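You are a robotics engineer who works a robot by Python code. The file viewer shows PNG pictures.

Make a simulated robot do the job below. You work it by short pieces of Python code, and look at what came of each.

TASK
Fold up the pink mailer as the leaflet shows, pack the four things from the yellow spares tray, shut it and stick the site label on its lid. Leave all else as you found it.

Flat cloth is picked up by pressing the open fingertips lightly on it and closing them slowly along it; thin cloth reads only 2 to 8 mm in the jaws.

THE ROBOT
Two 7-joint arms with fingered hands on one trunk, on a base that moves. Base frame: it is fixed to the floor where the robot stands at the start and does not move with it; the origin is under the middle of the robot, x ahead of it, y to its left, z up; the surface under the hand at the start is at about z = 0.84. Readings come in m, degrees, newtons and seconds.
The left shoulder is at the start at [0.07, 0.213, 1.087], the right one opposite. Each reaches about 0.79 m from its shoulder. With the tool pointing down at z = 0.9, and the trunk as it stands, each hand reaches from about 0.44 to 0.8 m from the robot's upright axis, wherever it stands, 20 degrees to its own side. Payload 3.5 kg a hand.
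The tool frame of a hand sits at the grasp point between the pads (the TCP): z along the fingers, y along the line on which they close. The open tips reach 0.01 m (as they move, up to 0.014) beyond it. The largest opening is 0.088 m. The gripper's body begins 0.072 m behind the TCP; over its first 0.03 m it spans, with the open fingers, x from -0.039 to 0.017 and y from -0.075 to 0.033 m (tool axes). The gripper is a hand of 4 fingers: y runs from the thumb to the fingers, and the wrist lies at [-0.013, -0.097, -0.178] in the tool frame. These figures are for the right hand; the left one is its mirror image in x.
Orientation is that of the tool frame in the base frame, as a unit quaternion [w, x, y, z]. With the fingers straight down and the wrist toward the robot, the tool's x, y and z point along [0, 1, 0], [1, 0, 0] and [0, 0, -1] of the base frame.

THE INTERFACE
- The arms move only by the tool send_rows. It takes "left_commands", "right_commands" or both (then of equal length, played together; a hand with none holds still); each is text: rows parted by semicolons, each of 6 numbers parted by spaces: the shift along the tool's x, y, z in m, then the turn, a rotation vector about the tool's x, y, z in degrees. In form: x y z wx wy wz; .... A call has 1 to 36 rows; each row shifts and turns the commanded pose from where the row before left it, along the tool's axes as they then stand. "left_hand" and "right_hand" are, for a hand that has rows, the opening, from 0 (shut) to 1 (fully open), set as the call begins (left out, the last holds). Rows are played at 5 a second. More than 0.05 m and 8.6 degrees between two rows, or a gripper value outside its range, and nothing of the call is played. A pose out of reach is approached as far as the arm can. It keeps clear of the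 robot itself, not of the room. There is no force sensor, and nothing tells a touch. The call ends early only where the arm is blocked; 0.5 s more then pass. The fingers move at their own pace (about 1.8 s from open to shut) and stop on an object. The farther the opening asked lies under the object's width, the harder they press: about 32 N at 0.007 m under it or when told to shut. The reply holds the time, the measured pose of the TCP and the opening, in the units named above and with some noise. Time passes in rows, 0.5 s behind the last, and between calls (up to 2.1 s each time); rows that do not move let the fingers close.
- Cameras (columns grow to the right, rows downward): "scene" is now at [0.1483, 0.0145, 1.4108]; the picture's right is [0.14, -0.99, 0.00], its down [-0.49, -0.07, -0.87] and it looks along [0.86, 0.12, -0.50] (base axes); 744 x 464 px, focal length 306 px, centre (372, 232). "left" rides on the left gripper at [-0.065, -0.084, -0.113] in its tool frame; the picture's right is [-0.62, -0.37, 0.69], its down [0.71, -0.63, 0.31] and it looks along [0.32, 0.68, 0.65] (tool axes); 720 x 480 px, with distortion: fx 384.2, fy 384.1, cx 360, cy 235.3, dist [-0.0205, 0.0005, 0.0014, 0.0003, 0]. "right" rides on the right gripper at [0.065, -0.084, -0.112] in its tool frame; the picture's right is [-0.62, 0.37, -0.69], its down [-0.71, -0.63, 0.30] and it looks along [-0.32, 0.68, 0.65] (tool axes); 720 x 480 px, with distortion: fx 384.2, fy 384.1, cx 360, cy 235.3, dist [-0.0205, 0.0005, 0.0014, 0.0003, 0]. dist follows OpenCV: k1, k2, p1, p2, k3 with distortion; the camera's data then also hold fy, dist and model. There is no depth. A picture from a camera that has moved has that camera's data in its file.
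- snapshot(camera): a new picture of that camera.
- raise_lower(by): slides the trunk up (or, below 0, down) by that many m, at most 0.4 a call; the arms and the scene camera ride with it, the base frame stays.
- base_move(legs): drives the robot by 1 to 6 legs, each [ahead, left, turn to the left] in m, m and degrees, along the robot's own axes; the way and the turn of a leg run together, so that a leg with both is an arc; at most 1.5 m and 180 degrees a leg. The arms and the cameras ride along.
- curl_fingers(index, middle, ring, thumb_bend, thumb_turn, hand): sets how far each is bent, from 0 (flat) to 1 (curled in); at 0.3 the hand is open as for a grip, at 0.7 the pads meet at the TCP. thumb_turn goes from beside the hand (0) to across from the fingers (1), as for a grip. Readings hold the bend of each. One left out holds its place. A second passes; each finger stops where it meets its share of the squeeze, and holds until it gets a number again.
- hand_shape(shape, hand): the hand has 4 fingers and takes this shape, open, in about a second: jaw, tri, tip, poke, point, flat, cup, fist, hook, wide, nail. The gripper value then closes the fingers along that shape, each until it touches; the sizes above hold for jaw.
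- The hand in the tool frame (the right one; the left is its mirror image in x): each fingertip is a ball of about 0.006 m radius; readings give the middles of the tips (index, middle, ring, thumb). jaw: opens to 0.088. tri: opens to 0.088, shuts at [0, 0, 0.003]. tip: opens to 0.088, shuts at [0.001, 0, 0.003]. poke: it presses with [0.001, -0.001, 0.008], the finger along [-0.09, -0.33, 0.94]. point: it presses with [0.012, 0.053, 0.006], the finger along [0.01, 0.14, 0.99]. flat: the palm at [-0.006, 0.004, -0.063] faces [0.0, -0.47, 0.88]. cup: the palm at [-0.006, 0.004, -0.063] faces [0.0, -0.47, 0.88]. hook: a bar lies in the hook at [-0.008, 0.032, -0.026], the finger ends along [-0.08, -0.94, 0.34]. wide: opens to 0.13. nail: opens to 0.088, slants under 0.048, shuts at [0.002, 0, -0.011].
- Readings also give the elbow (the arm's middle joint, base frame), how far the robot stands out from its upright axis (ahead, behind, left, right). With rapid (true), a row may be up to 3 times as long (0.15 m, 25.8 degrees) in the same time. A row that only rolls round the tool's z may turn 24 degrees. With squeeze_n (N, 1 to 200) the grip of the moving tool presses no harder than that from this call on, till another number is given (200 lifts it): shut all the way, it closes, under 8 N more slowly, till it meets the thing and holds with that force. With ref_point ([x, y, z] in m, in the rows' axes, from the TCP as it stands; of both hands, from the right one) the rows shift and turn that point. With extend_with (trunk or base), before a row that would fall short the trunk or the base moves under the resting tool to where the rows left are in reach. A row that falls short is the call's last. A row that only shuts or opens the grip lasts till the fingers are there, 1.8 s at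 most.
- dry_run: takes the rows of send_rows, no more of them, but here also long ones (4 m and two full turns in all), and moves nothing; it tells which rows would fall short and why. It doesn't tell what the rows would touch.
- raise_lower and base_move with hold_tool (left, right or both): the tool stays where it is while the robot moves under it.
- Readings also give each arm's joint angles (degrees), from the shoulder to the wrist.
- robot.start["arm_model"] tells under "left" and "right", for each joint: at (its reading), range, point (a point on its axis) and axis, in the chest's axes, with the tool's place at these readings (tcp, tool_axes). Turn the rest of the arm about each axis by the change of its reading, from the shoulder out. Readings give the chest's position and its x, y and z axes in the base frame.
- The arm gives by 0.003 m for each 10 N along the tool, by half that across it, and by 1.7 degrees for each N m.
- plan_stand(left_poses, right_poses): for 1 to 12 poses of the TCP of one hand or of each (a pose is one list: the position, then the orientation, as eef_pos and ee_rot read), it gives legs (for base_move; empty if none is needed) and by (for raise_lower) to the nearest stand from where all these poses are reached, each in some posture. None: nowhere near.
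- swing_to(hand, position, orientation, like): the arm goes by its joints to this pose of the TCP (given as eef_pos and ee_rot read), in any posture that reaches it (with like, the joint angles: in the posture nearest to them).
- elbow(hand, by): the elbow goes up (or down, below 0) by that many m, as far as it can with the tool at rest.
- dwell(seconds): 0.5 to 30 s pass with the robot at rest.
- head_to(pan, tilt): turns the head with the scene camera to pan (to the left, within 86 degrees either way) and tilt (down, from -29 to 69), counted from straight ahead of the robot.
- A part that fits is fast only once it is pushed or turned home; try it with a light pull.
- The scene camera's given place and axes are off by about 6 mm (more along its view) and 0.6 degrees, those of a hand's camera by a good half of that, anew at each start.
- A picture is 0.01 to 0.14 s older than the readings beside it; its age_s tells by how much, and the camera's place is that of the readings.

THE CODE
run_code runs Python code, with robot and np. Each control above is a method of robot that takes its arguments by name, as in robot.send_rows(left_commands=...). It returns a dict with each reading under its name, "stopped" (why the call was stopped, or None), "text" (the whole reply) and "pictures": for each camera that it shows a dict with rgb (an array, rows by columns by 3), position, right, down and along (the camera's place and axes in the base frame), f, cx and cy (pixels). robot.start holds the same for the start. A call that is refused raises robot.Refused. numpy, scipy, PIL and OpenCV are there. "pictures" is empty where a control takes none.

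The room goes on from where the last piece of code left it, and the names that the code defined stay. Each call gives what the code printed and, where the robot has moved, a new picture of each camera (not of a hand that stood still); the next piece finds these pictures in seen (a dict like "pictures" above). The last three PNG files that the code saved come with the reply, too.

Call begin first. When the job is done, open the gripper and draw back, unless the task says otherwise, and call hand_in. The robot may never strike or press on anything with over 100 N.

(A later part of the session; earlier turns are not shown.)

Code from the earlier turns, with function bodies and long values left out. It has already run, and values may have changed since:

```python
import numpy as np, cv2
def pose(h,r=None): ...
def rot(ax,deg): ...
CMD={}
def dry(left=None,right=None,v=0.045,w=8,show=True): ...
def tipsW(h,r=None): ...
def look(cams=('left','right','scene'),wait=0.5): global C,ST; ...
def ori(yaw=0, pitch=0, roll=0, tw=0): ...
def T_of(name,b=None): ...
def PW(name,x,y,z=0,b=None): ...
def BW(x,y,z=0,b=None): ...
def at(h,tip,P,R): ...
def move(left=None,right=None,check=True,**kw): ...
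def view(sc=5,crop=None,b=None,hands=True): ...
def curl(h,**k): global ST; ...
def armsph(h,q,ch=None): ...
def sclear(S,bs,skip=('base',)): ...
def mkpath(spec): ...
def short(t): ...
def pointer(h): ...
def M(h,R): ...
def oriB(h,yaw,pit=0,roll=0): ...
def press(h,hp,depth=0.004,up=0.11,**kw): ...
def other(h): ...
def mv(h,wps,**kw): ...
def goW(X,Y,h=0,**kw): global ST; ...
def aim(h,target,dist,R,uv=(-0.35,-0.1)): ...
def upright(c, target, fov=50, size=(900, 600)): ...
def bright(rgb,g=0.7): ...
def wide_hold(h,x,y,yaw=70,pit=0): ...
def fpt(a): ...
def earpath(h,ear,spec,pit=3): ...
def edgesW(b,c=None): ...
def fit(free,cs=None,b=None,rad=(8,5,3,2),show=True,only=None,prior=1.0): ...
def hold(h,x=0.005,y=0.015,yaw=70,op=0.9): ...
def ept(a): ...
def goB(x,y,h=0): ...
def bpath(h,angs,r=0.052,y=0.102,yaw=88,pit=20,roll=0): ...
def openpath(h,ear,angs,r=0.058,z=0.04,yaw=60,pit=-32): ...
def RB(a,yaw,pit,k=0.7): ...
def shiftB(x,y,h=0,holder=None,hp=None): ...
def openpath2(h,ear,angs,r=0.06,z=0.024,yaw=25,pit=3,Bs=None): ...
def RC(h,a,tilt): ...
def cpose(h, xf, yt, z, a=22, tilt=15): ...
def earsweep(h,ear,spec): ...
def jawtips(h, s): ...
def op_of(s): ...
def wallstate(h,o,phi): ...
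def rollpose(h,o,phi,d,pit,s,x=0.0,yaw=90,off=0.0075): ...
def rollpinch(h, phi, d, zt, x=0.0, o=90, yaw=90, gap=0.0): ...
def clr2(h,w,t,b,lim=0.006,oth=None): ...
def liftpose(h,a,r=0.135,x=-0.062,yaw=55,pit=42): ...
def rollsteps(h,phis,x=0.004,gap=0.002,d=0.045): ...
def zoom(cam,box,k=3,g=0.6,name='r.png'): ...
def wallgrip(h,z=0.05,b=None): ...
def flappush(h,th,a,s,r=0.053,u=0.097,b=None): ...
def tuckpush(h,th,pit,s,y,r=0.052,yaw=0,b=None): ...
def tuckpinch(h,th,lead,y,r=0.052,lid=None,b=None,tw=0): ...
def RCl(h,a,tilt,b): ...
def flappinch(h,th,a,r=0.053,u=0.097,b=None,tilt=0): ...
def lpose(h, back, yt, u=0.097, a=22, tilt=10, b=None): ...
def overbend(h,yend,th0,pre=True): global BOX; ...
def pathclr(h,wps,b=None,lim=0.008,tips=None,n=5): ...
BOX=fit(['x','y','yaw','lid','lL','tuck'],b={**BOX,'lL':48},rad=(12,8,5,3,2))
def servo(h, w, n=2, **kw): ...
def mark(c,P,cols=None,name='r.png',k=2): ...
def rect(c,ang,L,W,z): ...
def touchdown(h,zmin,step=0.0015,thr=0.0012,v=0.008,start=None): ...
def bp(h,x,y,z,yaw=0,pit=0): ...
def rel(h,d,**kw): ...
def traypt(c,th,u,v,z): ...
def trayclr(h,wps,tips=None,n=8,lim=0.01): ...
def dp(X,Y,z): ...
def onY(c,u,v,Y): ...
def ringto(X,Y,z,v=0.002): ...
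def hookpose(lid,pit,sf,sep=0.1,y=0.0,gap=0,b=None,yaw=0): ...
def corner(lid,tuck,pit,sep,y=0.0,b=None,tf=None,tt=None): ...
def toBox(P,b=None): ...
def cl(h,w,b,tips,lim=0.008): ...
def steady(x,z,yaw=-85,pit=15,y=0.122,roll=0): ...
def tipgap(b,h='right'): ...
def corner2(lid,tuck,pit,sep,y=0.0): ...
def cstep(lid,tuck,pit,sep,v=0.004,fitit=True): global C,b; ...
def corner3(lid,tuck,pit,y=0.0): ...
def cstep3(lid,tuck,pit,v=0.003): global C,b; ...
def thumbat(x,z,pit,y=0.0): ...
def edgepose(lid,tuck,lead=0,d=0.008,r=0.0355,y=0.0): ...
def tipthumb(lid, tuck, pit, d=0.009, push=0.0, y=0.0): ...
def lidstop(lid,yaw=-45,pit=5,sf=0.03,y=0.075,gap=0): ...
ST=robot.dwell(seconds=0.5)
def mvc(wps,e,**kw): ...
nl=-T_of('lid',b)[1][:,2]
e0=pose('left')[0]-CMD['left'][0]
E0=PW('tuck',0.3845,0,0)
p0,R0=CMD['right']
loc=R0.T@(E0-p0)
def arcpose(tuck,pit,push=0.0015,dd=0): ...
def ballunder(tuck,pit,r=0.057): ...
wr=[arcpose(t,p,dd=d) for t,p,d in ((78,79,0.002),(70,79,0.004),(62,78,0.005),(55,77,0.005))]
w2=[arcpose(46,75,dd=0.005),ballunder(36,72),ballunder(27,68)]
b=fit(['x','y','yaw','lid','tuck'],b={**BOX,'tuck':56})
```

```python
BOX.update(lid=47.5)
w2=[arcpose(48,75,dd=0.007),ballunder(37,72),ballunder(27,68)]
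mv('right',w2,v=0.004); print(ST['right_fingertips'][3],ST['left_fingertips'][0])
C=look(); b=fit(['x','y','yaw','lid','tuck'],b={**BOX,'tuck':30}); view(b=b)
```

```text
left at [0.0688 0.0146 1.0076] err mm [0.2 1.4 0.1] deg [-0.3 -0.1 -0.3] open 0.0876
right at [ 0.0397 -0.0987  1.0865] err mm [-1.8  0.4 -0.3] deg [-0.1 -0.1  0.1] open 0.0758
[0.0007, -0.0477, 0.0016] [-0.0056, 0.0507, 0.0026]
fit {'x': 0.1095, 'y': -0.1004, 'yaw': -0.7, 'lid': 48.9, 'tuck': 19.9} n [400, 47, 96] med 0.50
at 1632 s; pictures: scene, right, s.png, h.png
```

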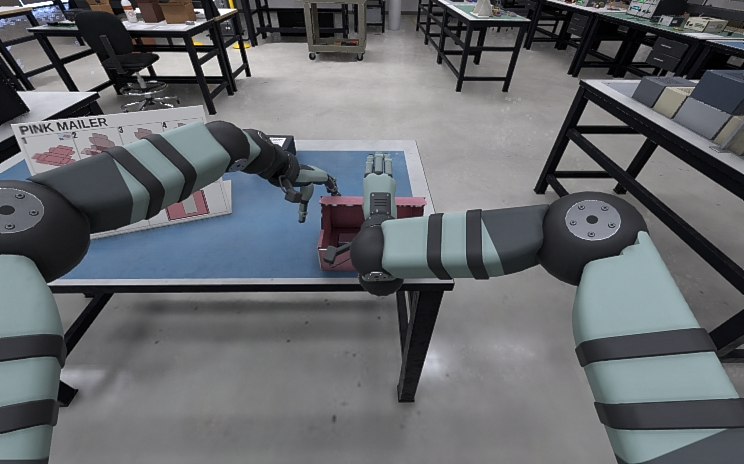

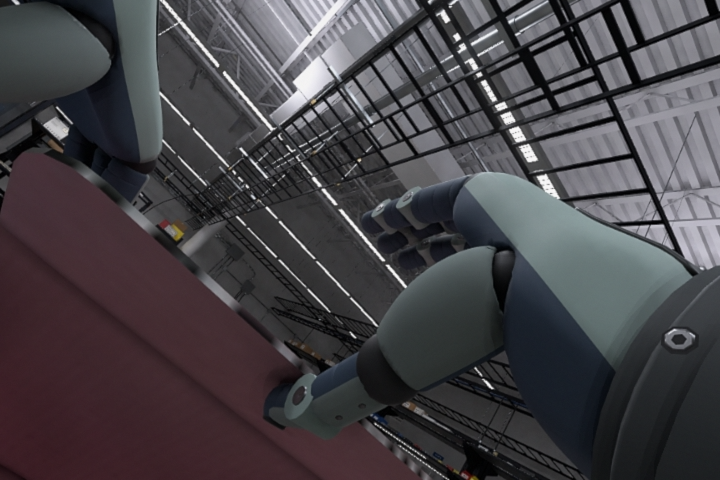

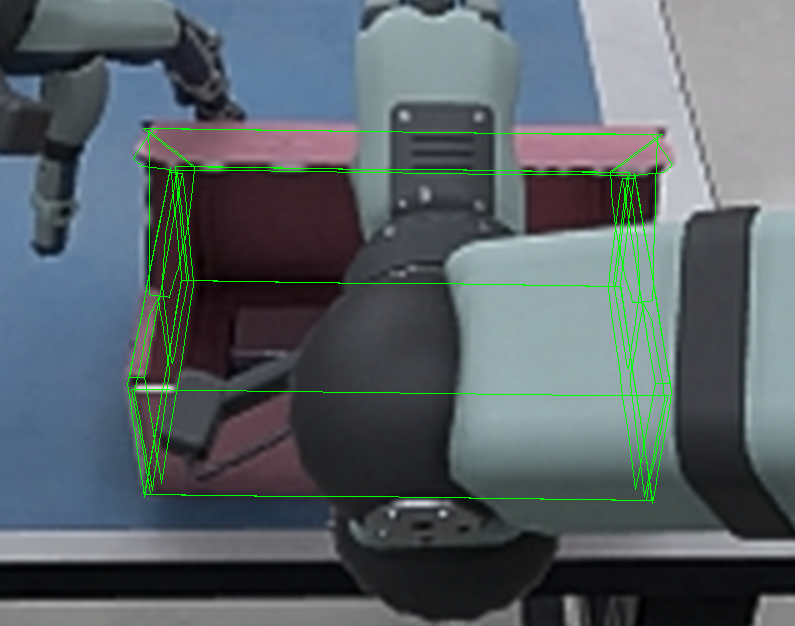

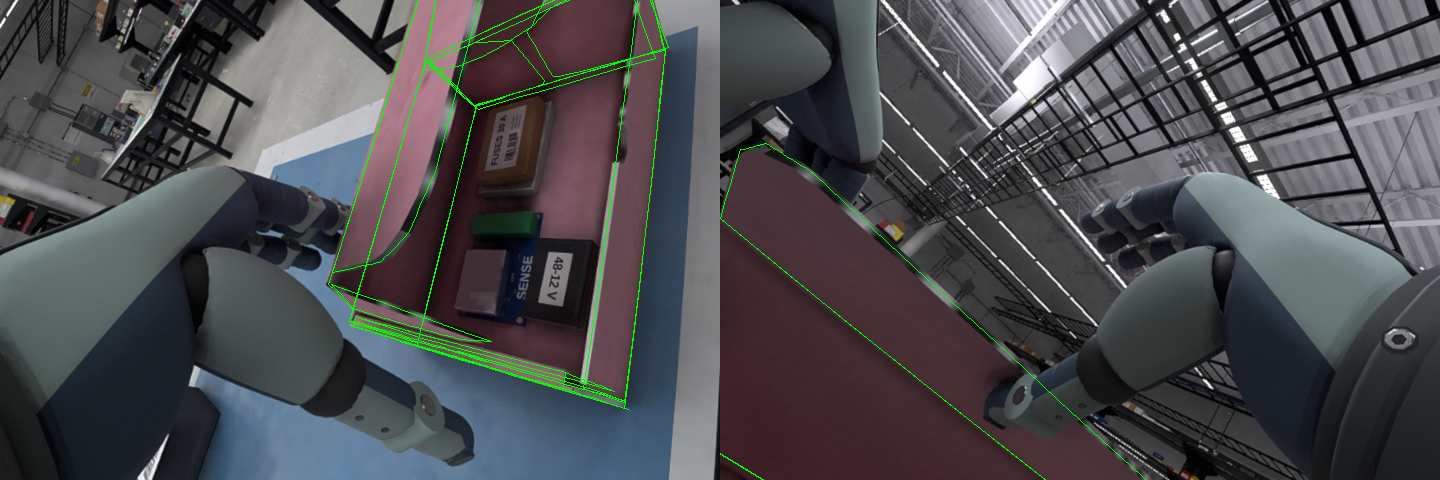

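```python
w3=[ballunder(37,70),arcpose(50,72,dd=0.005),arcpose(62,72,dd=0.002),arcpose(75,70,dd=0.0),arcpose(85,68,dd=-0.004)]
mv('right',w3,v=0.008,quiet=True)
C=look(); 
for t0 in (50,62): b=fit(['x','y','yaw','lid','tuck'],b={**BOX,'tuck':t0,'lid':50})
view(b=b)
```

```text
fit {'x': 0.1103, 'y': -0.0997, 'yaw': -1.0, 'lid': 51.1, 'tuck': 32.1} n [263, 144, 219] med 0.54
fit {'x': 0.1103, 'y': -0.0998, 'yaw': -0.8, 'lid': 50.3, 'tuck': 63.0} n [256, 99, 148] med 0.55
at 1640 s; pictures: scene, right, s.png, h.png
```

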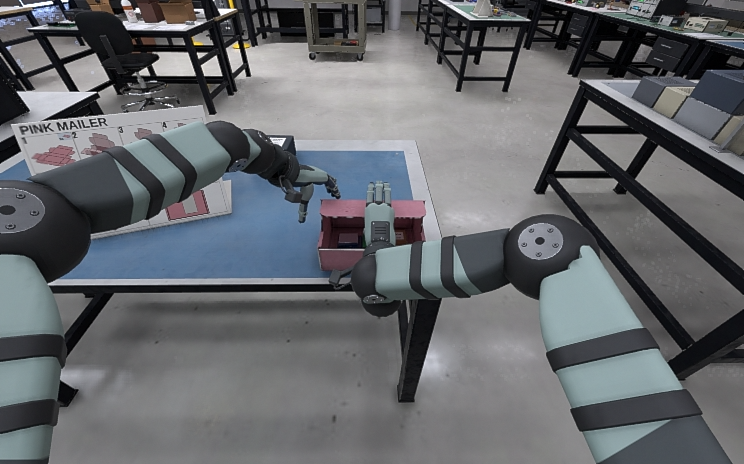

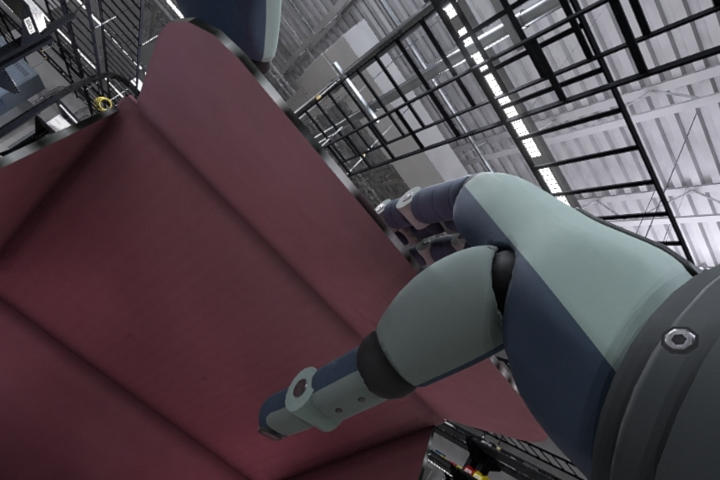

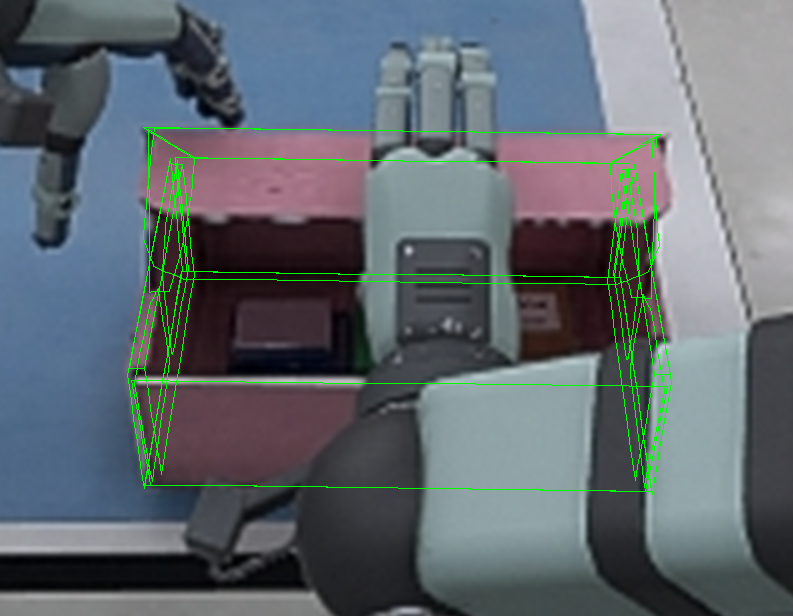

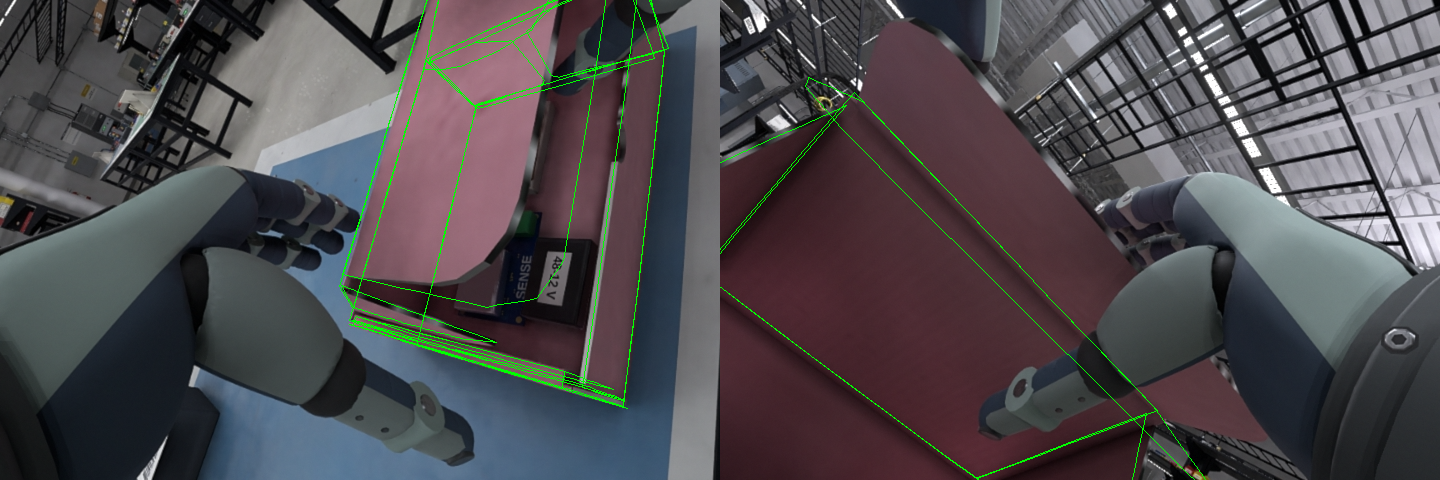

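```python
b=fit(['x','y','yaw','lid','tuck'],b={**BOX,'tuck':33,'lid':51}); BOX.update({k:b[k] for k in ['x','y','yaw','lid','tuck']})
wl=[lidstop(50,-45,5,gap=0.035,y=0.11)[0],(BW(-0.06,0.26,0.20),rot('z',BOX['yaw'])@ori(-65,15))]
print(pathclr('left',wl,lim=0.02)); mv('left',wl,v=0.02,quiet=True)
OFF=np.array([-0.001,0,-0.002])
def tp(th,lead,lid,r=0.054): (p,R),bb=tuckpinch('right',th,lead,0.005,r=r,lid=lid); return (p+OFF,R)
w=tp(BOX['tuck'],-5,BOX['lid']); seq=[w]+[tp(*a) for a in [(36,-5,42),(42,-3,32),(50,0,22),(62,0,12),(75,-4,10),(90,-12,10),(103,-20,10)]]
print(pathclr('right',[w],lim=0.02)); print(dry(right=seq,show=False)['text'][:300]); print([toBox(x[0]).round(3) for x in seq])
mv('right',[w],v=0.008); C=look(); view()
```

```text
fit {'x': 0.1103, 'y': -0.0997, 'yaw': -1.0, 'lid': 51.1, 'tuck': 32.1} n [263, 145, 221] med 0.53
{'f0/lid': 7, 'f1/lid': 12, 'f1/lL': 19}
{}
every row is in reach
right fingertips at the last pose, as now bent (base frame): [[0.615, 0.447, 1.105], [0.6, 0.447, 1.106], [0.588, 0.453, 1.106], [0.61, 0.447, 1.006]]
[array([-0.093,  0.005,  0.187]), array([-0.074,  0.005,  0.21 ]), array([-0.051,  0.005,  0.229]), array([-0.026,  0.005,  0.242]), array([-0.   ,  0.005,  0.247]), array([0.003, 0.005, 0.237]), array([0.003, 0.005, 0.223]), array([0.006, 0.005, 0.211])]
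left at [0.0564 0.1643 1.0451] err mm [1.6 3.1 0.6] deg [-0.  -0.1  0.1] open 0.0849
right at [ 0.0163 -0.0929  1.0319] err mm [-1.2  0.3 -0. ] deg [-0.1 -0.2  0. ] open 0.0808
at 1650 s; pictures: scene, right, left, s.png, h.png
```

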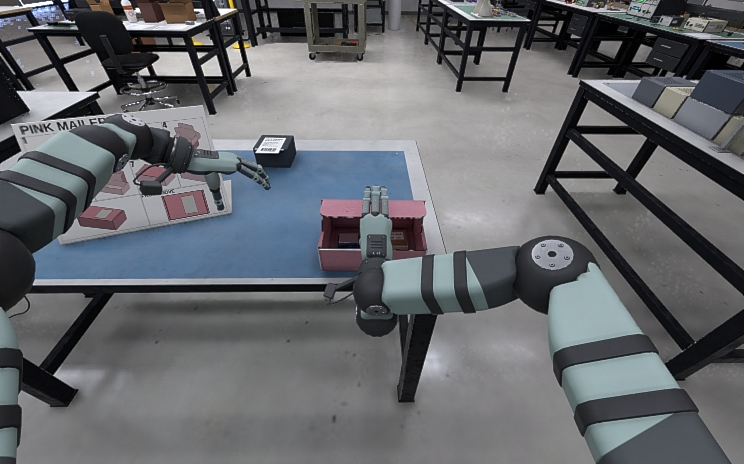

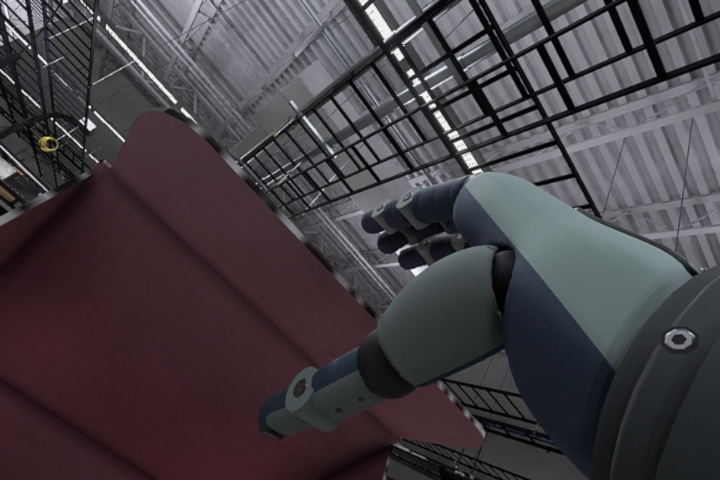

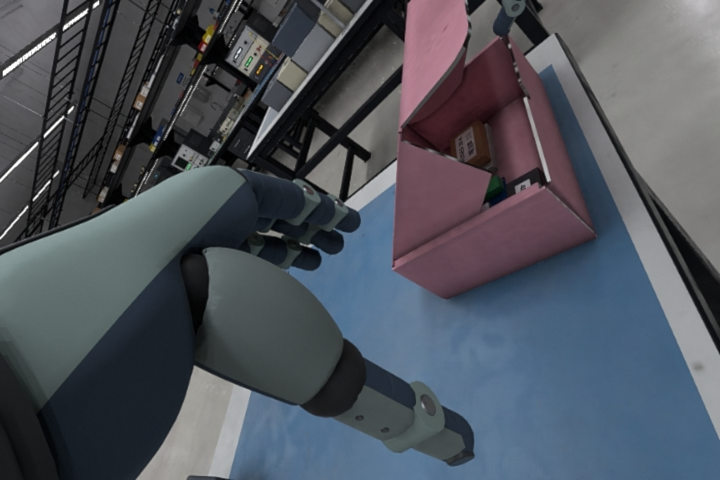

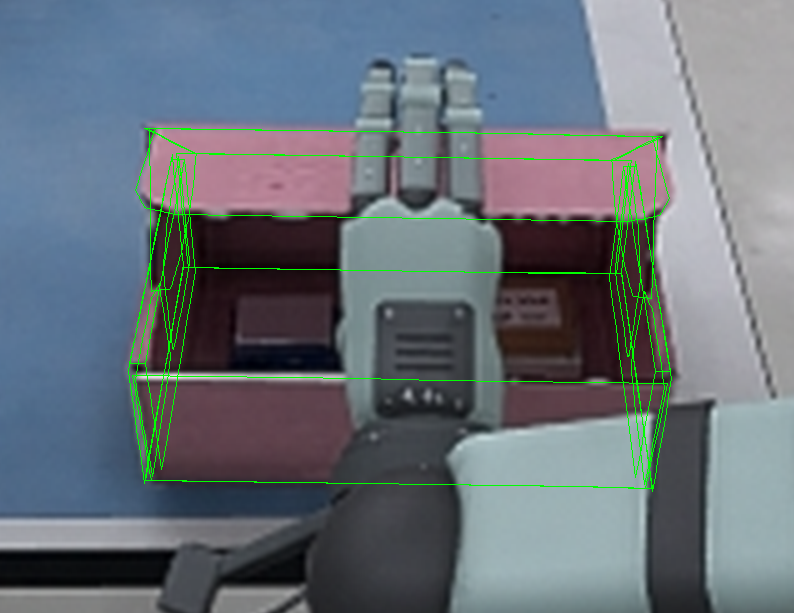

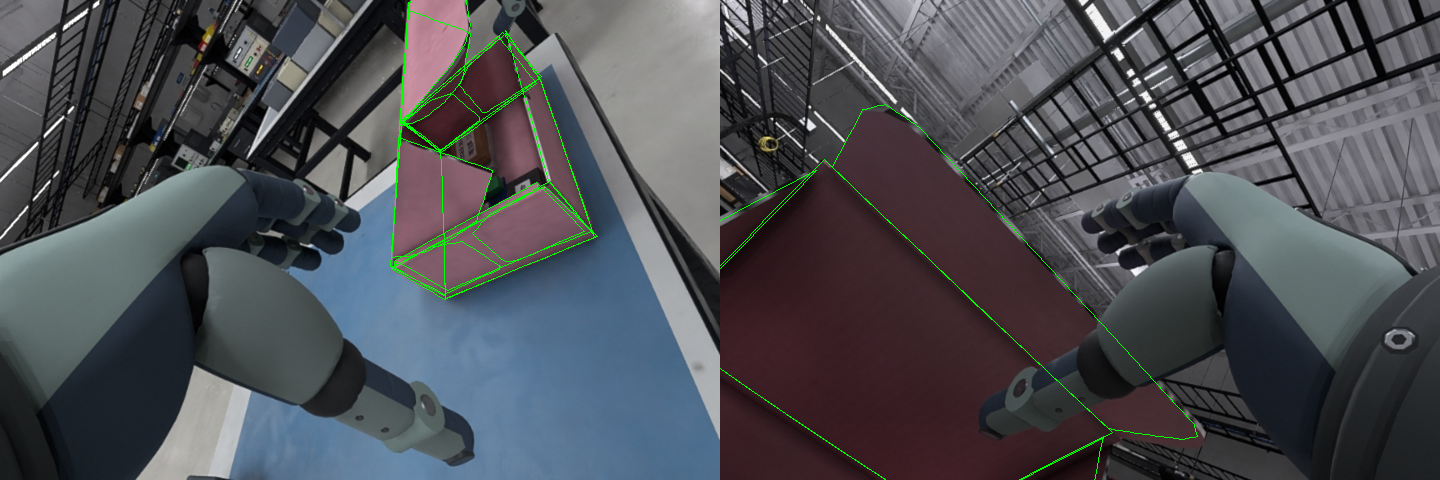

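```python
move(left=[(BW(-0.05,0.25,0.235),rot('z',BOX['yaw'])@ori(-62,30))],right=[CMD['right']],rh=0,hold=8,squeeze_n=200,quiet=True); print(ST['right_fingertips'],ST['right_opening'])
mv('right',seq[1:5],v=0.007,w=2)
C=look(); b=fit(['x','y','yaw','lid','tuck'],b={**BOX,'tuck':62,'lid':12,'B':86.5}); view(b=b)
```

```text
left at [0.0676 0.1541 1.0793] err mm [ 3.   3.1 -0.2] deg [ 0.1  0.2 -0. ] open 0.0849
[[0.0046, 0.0072, 0.0041], [-0.0087, 0.0111, 0.0032], [-0.0234, 0.0106, 0.0001], [0.0002, -0.0169, 0.0027]] 0.0137
left at [0.0675 0.154  1.0793] err mm [ 2.9  3.  -0.2] deg [ 0.2  0.3 -0. ] open 0.0849
right at [ 0.1068 -0.0945  1.093 ] err mm [-3.4  0.2  1.5] deg [ 0.1  0.1 -0. ] open 0.0001
fit {'x': 0.1369, 'y': -0.0995, 'yaw': -9.6, 'lid': 25.9, 'tuck': 39.6} n [542, 64, 129] med 0.77
at 1660 s; pictures: scene, right, left, s.png, h.png
```

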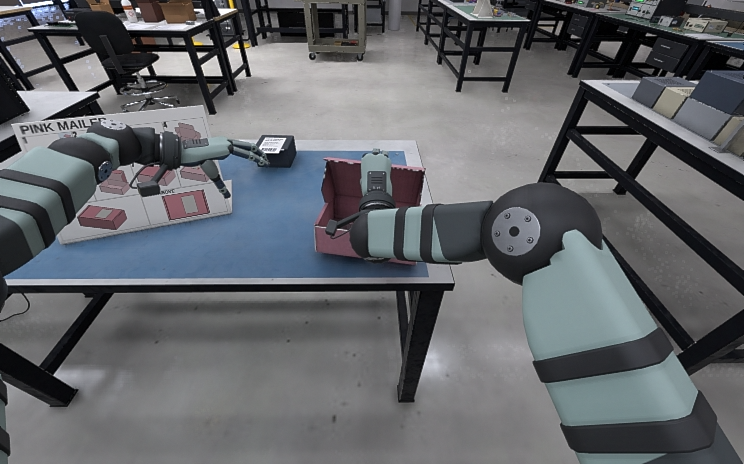

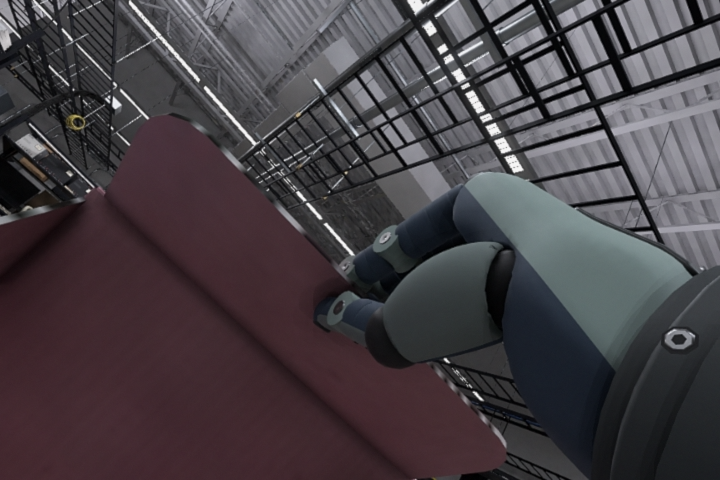

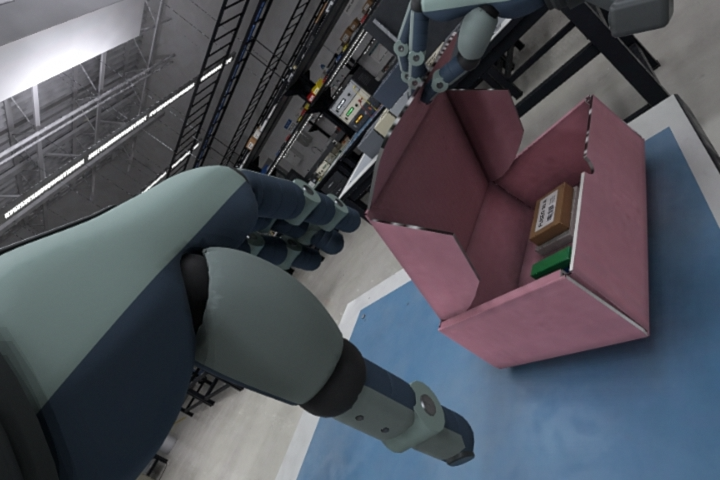

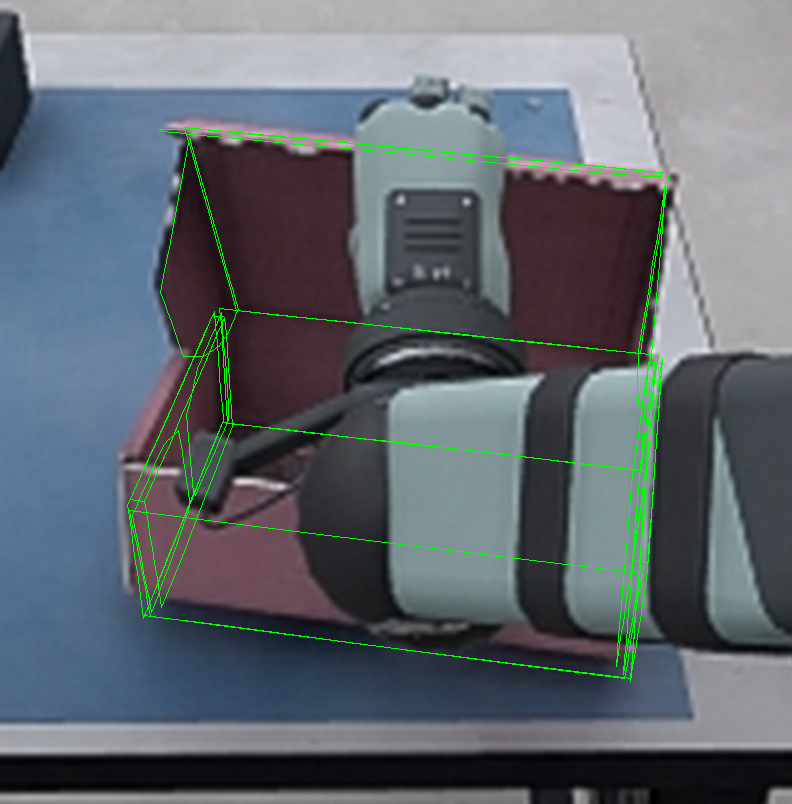

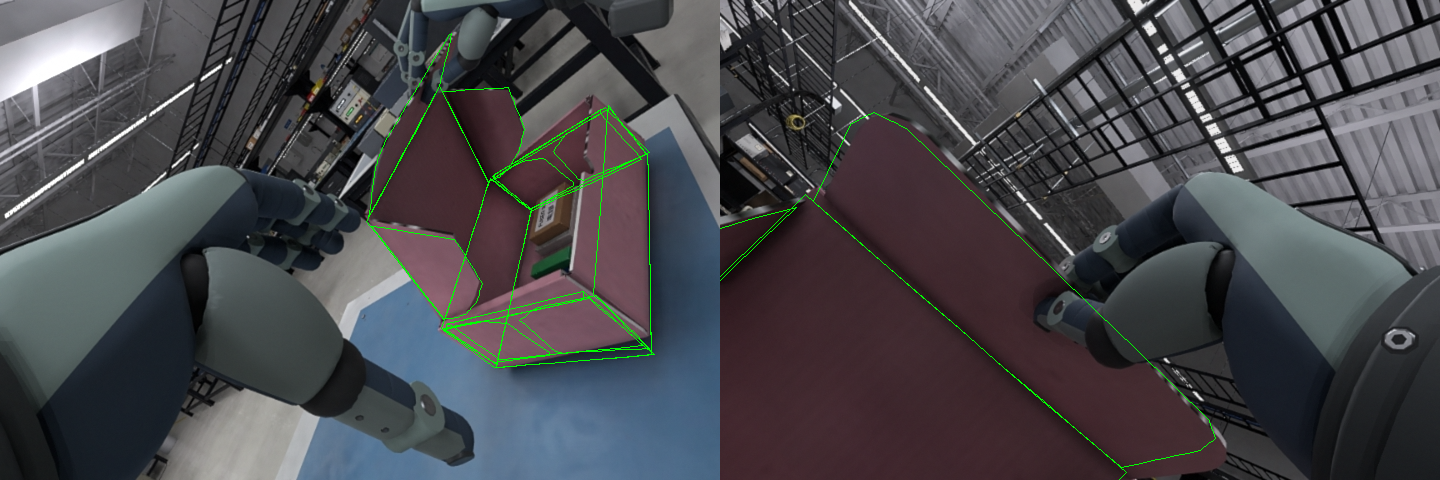

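```python
b1={**b,'ry':8,'z':0.855,'lid':33,'tuck':40,'x':0.13}
b1=fit(['x','y','z','yaw','ry','rx','lid','tuck'],b=b1); b1=fit(['x','y','z','yaw','ry','rx','lid','tuck','B'],b=b1)
view(b=b1); print([PW('base',x,y,0,b1).round(4) for x,y in [(-0.0785,0.1235),(-0.0785,-0.1235),(0.0785,0.1235),(0.0785,-0.1235)]])
p,R=T_of('tuck',b1); print(((tipsW('right')-p)@R-[0.312,0,0]).round(4), ST['right_fingertips'])
```

```text
fit {'x': 0.126, 'y': -0.0926, 'z': 0.8592, 'yaw': -8.5, 'ry': 7.7, 'rx': 1.9, 'lid': 33.9, 'tuck': 41.8} n [666, 94, 167] med 0.43
fit {'x': 0.1259, 'y': -0.0925, 'z': 0.8597, 'yaw': -8.5, 'ry': 7.5, 'rx': 2.0, 'lid': 35.4, 'tuck': 41.1, 'B': 85.4} n [669, 98, 168] med 0.46
[array([0.0678, 0.0411, 0.8741]), array([ 0.03  , -0.2029,  0.8657]), array([0.2217, 0.0179, 0.8536]), array([ 0.1839, -0.226 ,  0.8452])]
[[ 0.0549  0.0083 -0.0016]
 [ 0.0538 -0.0062 -0.0019]
 [ 0.0555 -0.0191 -0.0034]
 [ 0.0542  0.0044  0.0067]] [[0.0046, 0.0017, 0.0028], [-0.0099, 0.0007, 0.0022], [-0.0226, 0.0015, -0.0009], [0.0014, -0.0069, 0.0021]]
at 1660 s; pictures: s.png, h.png
```

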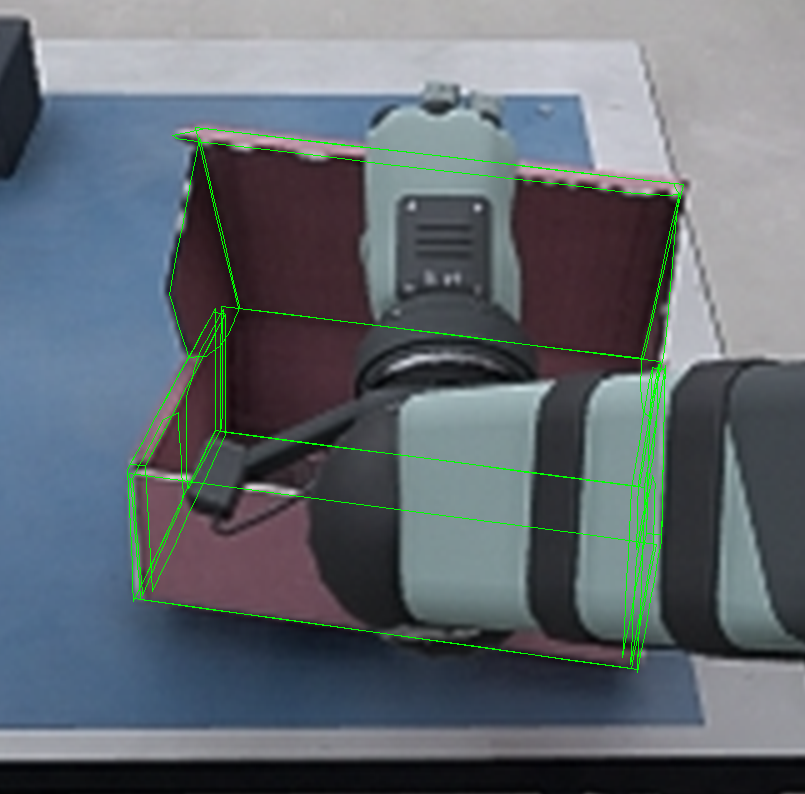

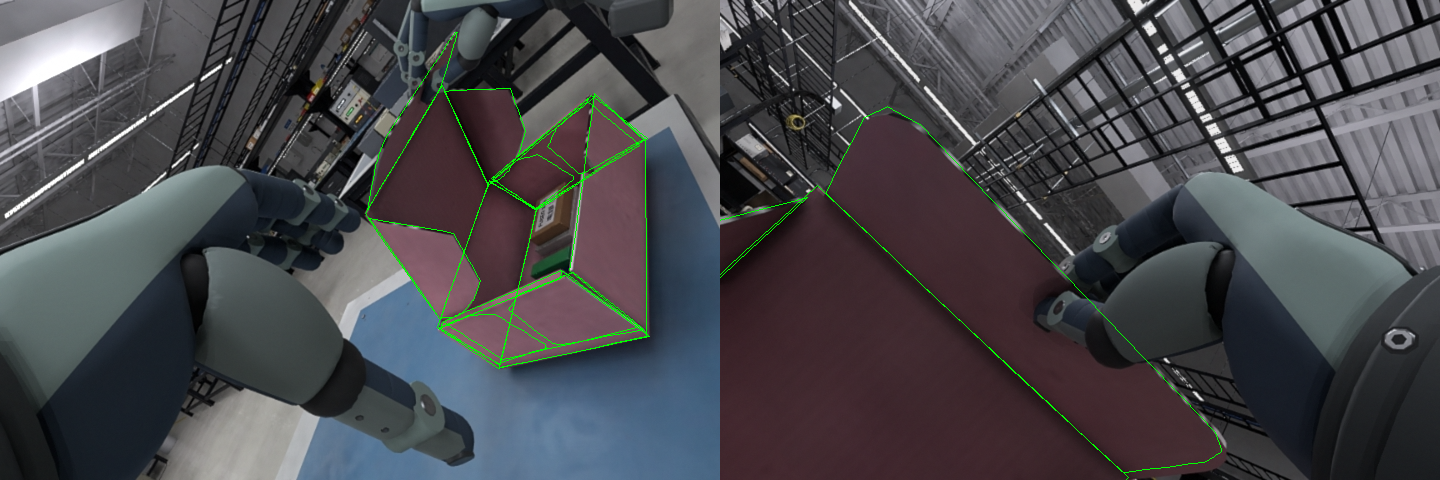

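```python
def carry(h,bfrom,bto,panel='tuck',cur=None):
    p,R=cur or CMD[h]; p0,R0=T_of(panel,bfrom); p1,R1=T_of(panel,bto); Q=R1@R0.T
    return (p1+Q@(p-p0),Q@R)
def flatbox(b,corner,yaw,ry=0,rx=0):
    bb={**b,'yaw':yaw,'ry':ry,'rx':rx}; q=PW('base',0.0785,-0.1235,0,bb)
    bb['x']+=corner[0]-q[0]; bb['y']+=corner[1]-q[1]; bb['z']+=corner[2]-q[2]; return bb
cr=PW('base',0.0785,-0.1235,0,b1)
m1=flatbox(b1,cr,-2,4,1); m2=flatbox(b1,cr-[0,0,0.0007],-1,0,0); m2['lid']+=3; m2['tuck']+=2
wr=[carry('right',b1,m1),carry('right',b1,m2)]
print([w[0].round(3) for w in wr],CMD['right'][0])
mv('right',wr,v=0.004,w=1.2)
C=look(); b=fit(['x','y','z','yaw','ry','rx','lid','tuck'],b=m2); view(b=b)
```

```text
[array([ 0.081, -0.1  ,  1.083]), array([ 0.054, -0.097,  1.064])] [ 0.1102 -0.0948  1.0915]
left at [0.0674 0.1539 1.0794] err mm [ 2.8  2.9 -0.1] deg [ 0.2  0.3 -0. ] open 0.0849
right at [ 0.0506 -0.0963  1.0647] err mm [-3.7  0.7  1.1] deg [-0.1 -0.2 -0. ] open 0.0001
fit {'x': 0.1081, 'y': -0.1031, 'z': 0.8457, 'yaw': -1.1, 'ry': -0.0, 'rx': -0.1, 'lid': 37.9, 'tuck': 45.2} n [605, 112, 326] med 0.50
at 1665 s; pictures: scene, right, s.png, h.png
```

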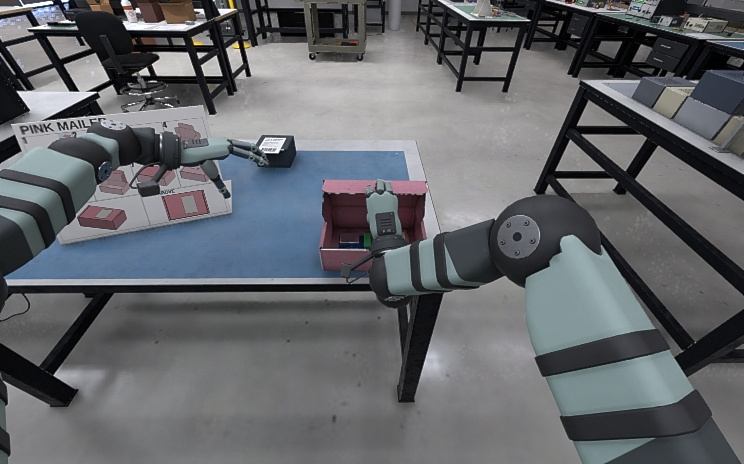

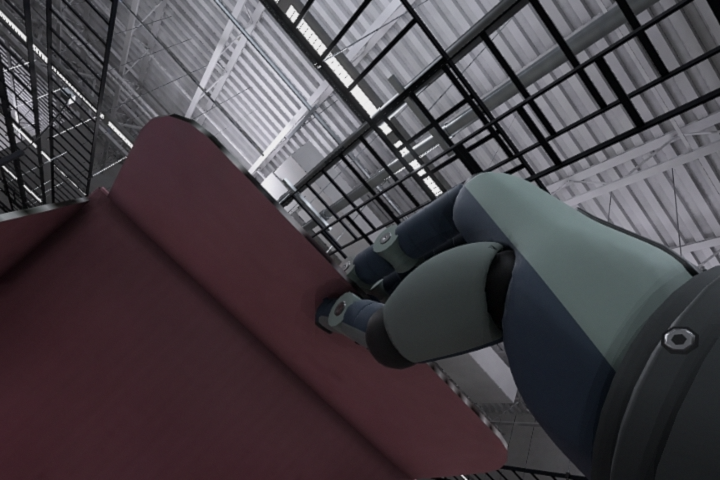

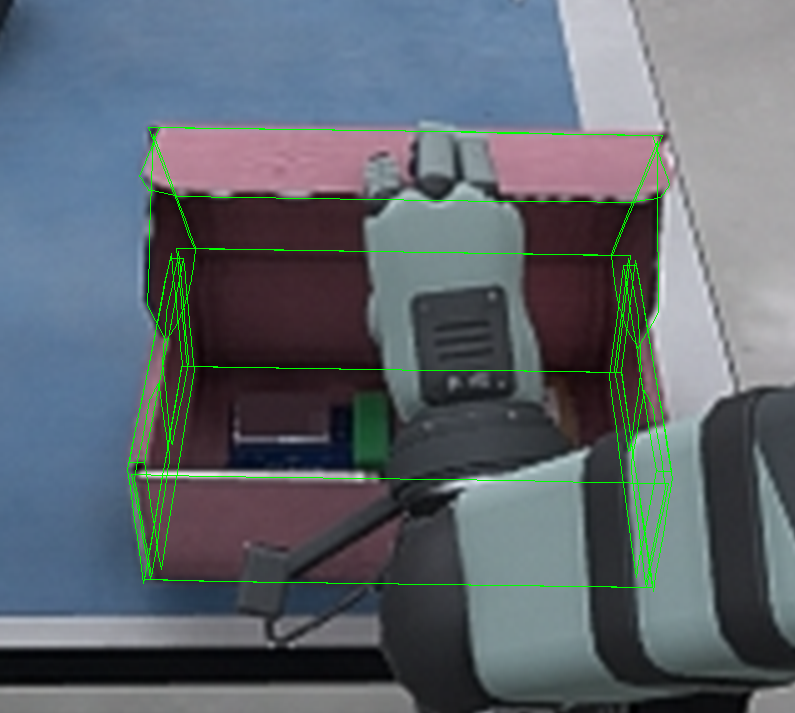

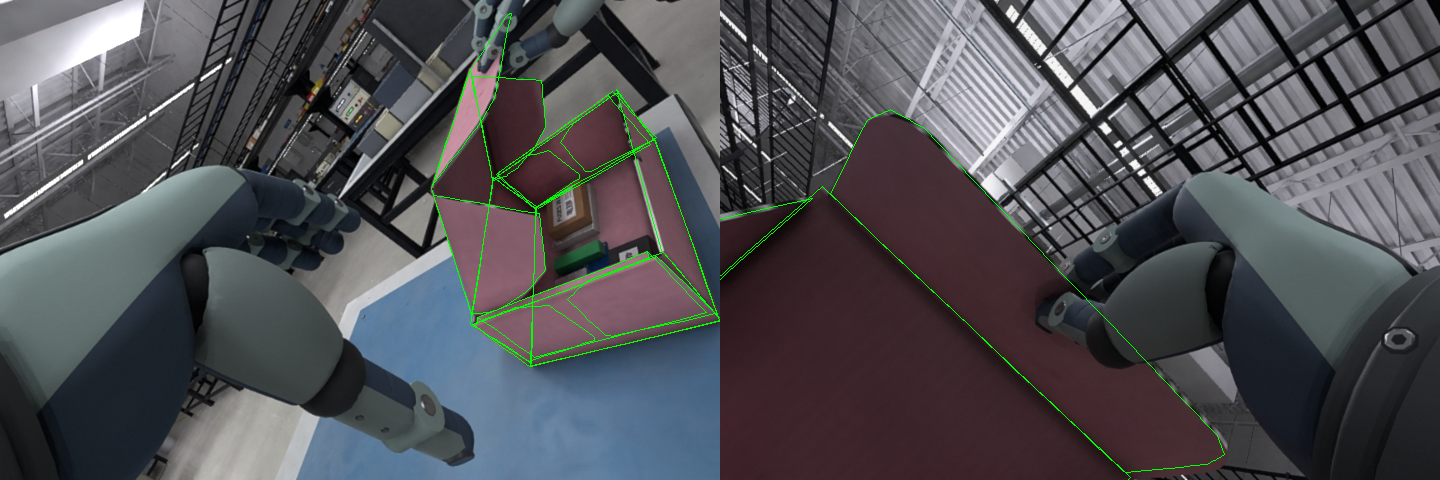

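```python
b.update(ry=0,rx=0,z=0.8445); b=fit(['x','y','yaw','lid','tuck'],b=b); BOX.update(b)
def steady2(x,z,yaw=-72,pit=15,y=0.1212): return at('left',(0.005,0.049,0.002),BW(x,y,z),rot('z',BOX['yaw'])@ori(yaw,pit))
wl=[steady2(-0.06,0.15,y=0.17),steady2(-0.058,0.094)]
print(pathclr('left',wl,lim=0.015),dry(left=wl+[steady2(-0.058,0.08)],show=False)['text'][:120])
mv('left',wl[:1],v=0.025,quiet=True); servo('left',wl[1],v=0.012)
print([toBox(t).round(4) for t in tipsW('left')])
C=look(); zoom('left',(250,100,480,330),4,name='u.png')
```

```text
fit {'x': 0.1082, 'y': -0.1031, 'yaw': -1.0, 'lid': 37.7, 'tuck': 44.8} n [602, 110, 329] med 0.54
{'f0/eFL': 11, 'f1/eFL': 11, 'f1/lL': 14, 'f2/lL': 15, 'f0/oL': 9, 'f1/oL': 8, 'f2/oL': 12, 'f0/sL': 9, 'f1/sL': 8, 'f2/sL': 12, 'f0/iL': 10, 'f1/iL': 10} every row is in reach
left fingertips at the last pose, as now bent (base frame): [[0.734, 0.494, 0.925], [0.735, 0.48, 
left at [0.0424 0.1183 0.9869] err mm [0.4 3.  3.2] deg [-0.1  0.2 -0.2] open 0.0849
right at [ 0.0505 -0.0961  1.0648] err mm [-3.7  0.9  1.2] deg [-0.1 -0.2 -0.1] open 0.0001
left err [-0.9  0.8  0.3]
[array([-0.0591,  0.1222,  0.0944]), array([-0.0457,  0.1246,  0.0933]), array([-0.0319,  0.1288,  0.0967]), array([-0.084 ,  0.2163,  0.069 ])]
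at 1670 s; pictures: scene, left, u.png
```

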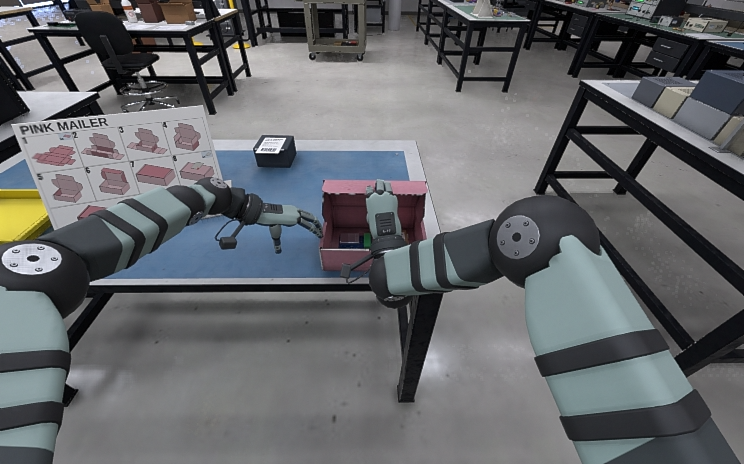

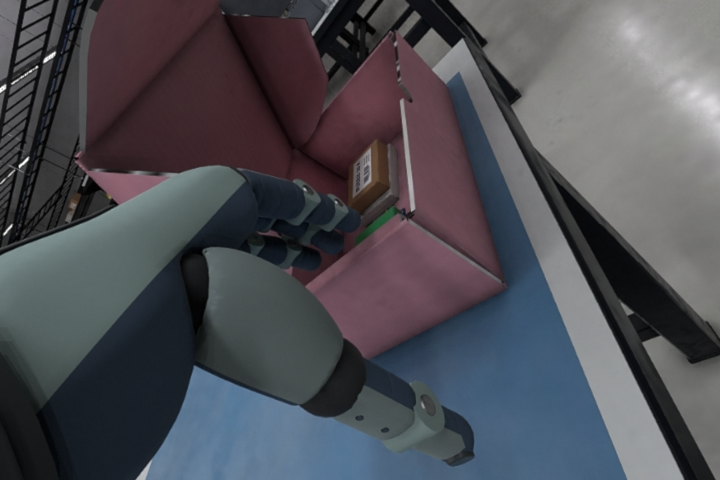

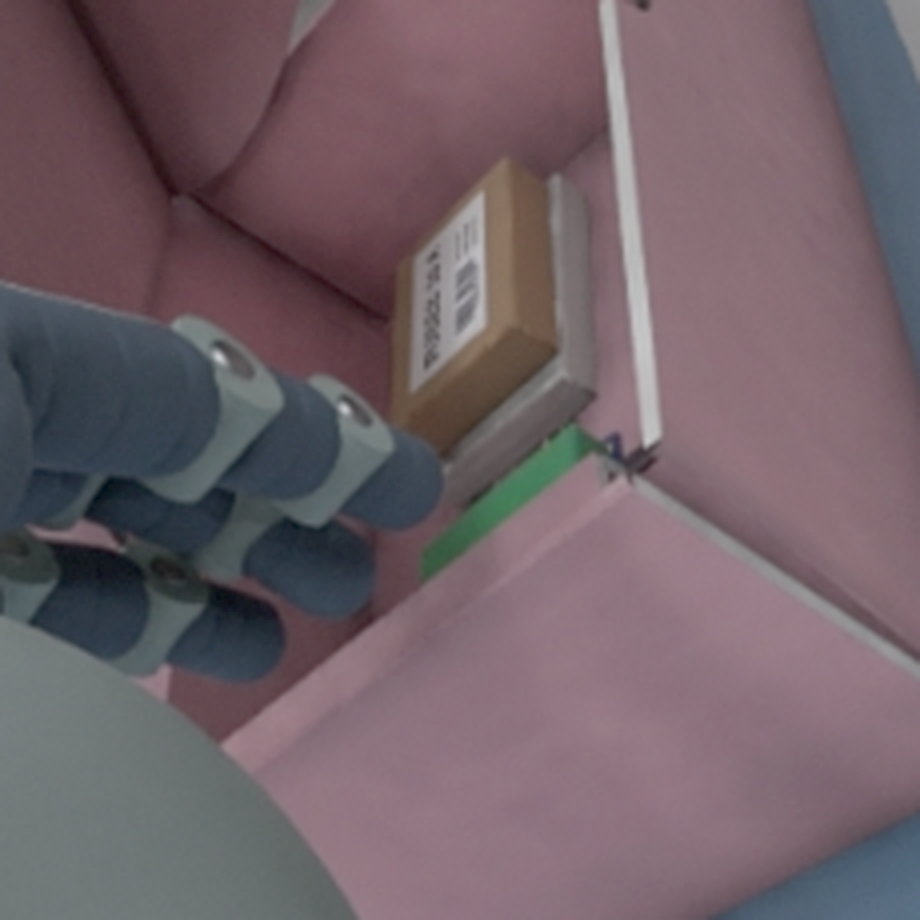

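```python
e0=pose('left')[0]-CMD['left'][0]
rel('left',[0,-0.002,-0.009],v=0.005,quiet=True,check=False)
for i in range(4):
    rel('left',[0,0,-0.0015],v=0.003,quiet=True,check=False); print((pose('left')[0]-CMD['left'][0]-e0).round(4),[toBox(t).round(4)[1:] for t in tipsW('left')[:2]])
bs=dict(BOX); cur=CMD['right']
def cw(lid,tuck): return carry('right',bs,{**bs,'lid':lid,'tuck':tuck},cur=cur)
sq=[cw(*a) for a in [(30,48),(21,52),(12,57),(10,70),(10,85),(10,102)]]
print(dry(right=sq,show=False)['text'][:200],[toBox(w[0]).round(3) for w in sq], [round(np.degrees(np.arctan2(w[1][0,2],-w[1][2,2]))) for w in sq])
print(cl('right',sq[-1],{**bs,'lid':10,'tuck':102},None,0.02))
mv('right',sq[:3],v=0.006,w=1.5)
C=look(); b=fit(['x','y','z','ry','rx','yaw','lid','tuck'],b={**bs,'lid':12,'tuck':57}); view(b=b)
```

```text
[ 0.0009 -0.0015  0.0013] [array([0.1187, 0.0852]), array([0.1211, 0.0841])]
right at [ 0.0505 -0.0961  1.0648] err mm [-3.7  0.9  1.2] deg [-0.  -0.3  0. ] open 0.0001
[ 0.0004 -0.0004  0.0008] [array([0.1198, 0.0833]), array([0.1223, 0.0822])]
right at [ 0.0505 -0.0961  1.0648] err mm [-3.7  0.9  1.2] deg [-0.  -0.2  0.2] open 0.0001
[ 0.0013 -0.0015  0.0009] [array([0.1188, 0.0819]), array([0.1213, 0.0808])]
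[ 0.0006 -0.0016  0.003 ] [array([0.1187, 0.0828]), array([0.1204, 0.0817])]
every row is in reach
right fingertips at the last pose, as now bent (base frame): [[0.611, 0.437, 1.062], [0.599, 0.439, 1.063], [0.583, 0.442, 1.064], [0.605, 0.435, 1.054]] [array([-0.035,  0.005,  0.233]), array([-0.01 ,  0.005,  0.247]), array([0.015, 0.005, 0.255]), array([0.017, 0.005, 0.246]), array([0.015, 0.005, 0.232]), array([0.018, 0.005, 0.216])] [79, 74, 70, 81, 96, 113]
{'wrist/base': 20, 'wrist/F': -31, 'cam/F': -3, 'f0/tuck': -7, 'f1/tuck': -6, 'f2/tuck': -4, 'thumb/tuck': 0, 'wrist/table': 17}
left at [0.0433 0.0635 0.9167] err mm [1.3 1.4 4.1] deg [-0.6 -0.1 -0.1] open 0.0851
right at [ 0.1209 -0.0973  1.1008] err mm [-2.3  0.9  1. ] deg [ 0.1 -0.2  0.2] open 0.0001
fit {'x': 0.1083, 'y': -0.1042, 'z': 0.8432, 'ry': 0.4, 'rx': -0.6, 'yaw': -1.1, 'lid': 12.5, 'tuck': 56.4} n [469, 98, 245] med 0.47
at 1678 s; pictures: scene, right, left, s.png, h.png
```

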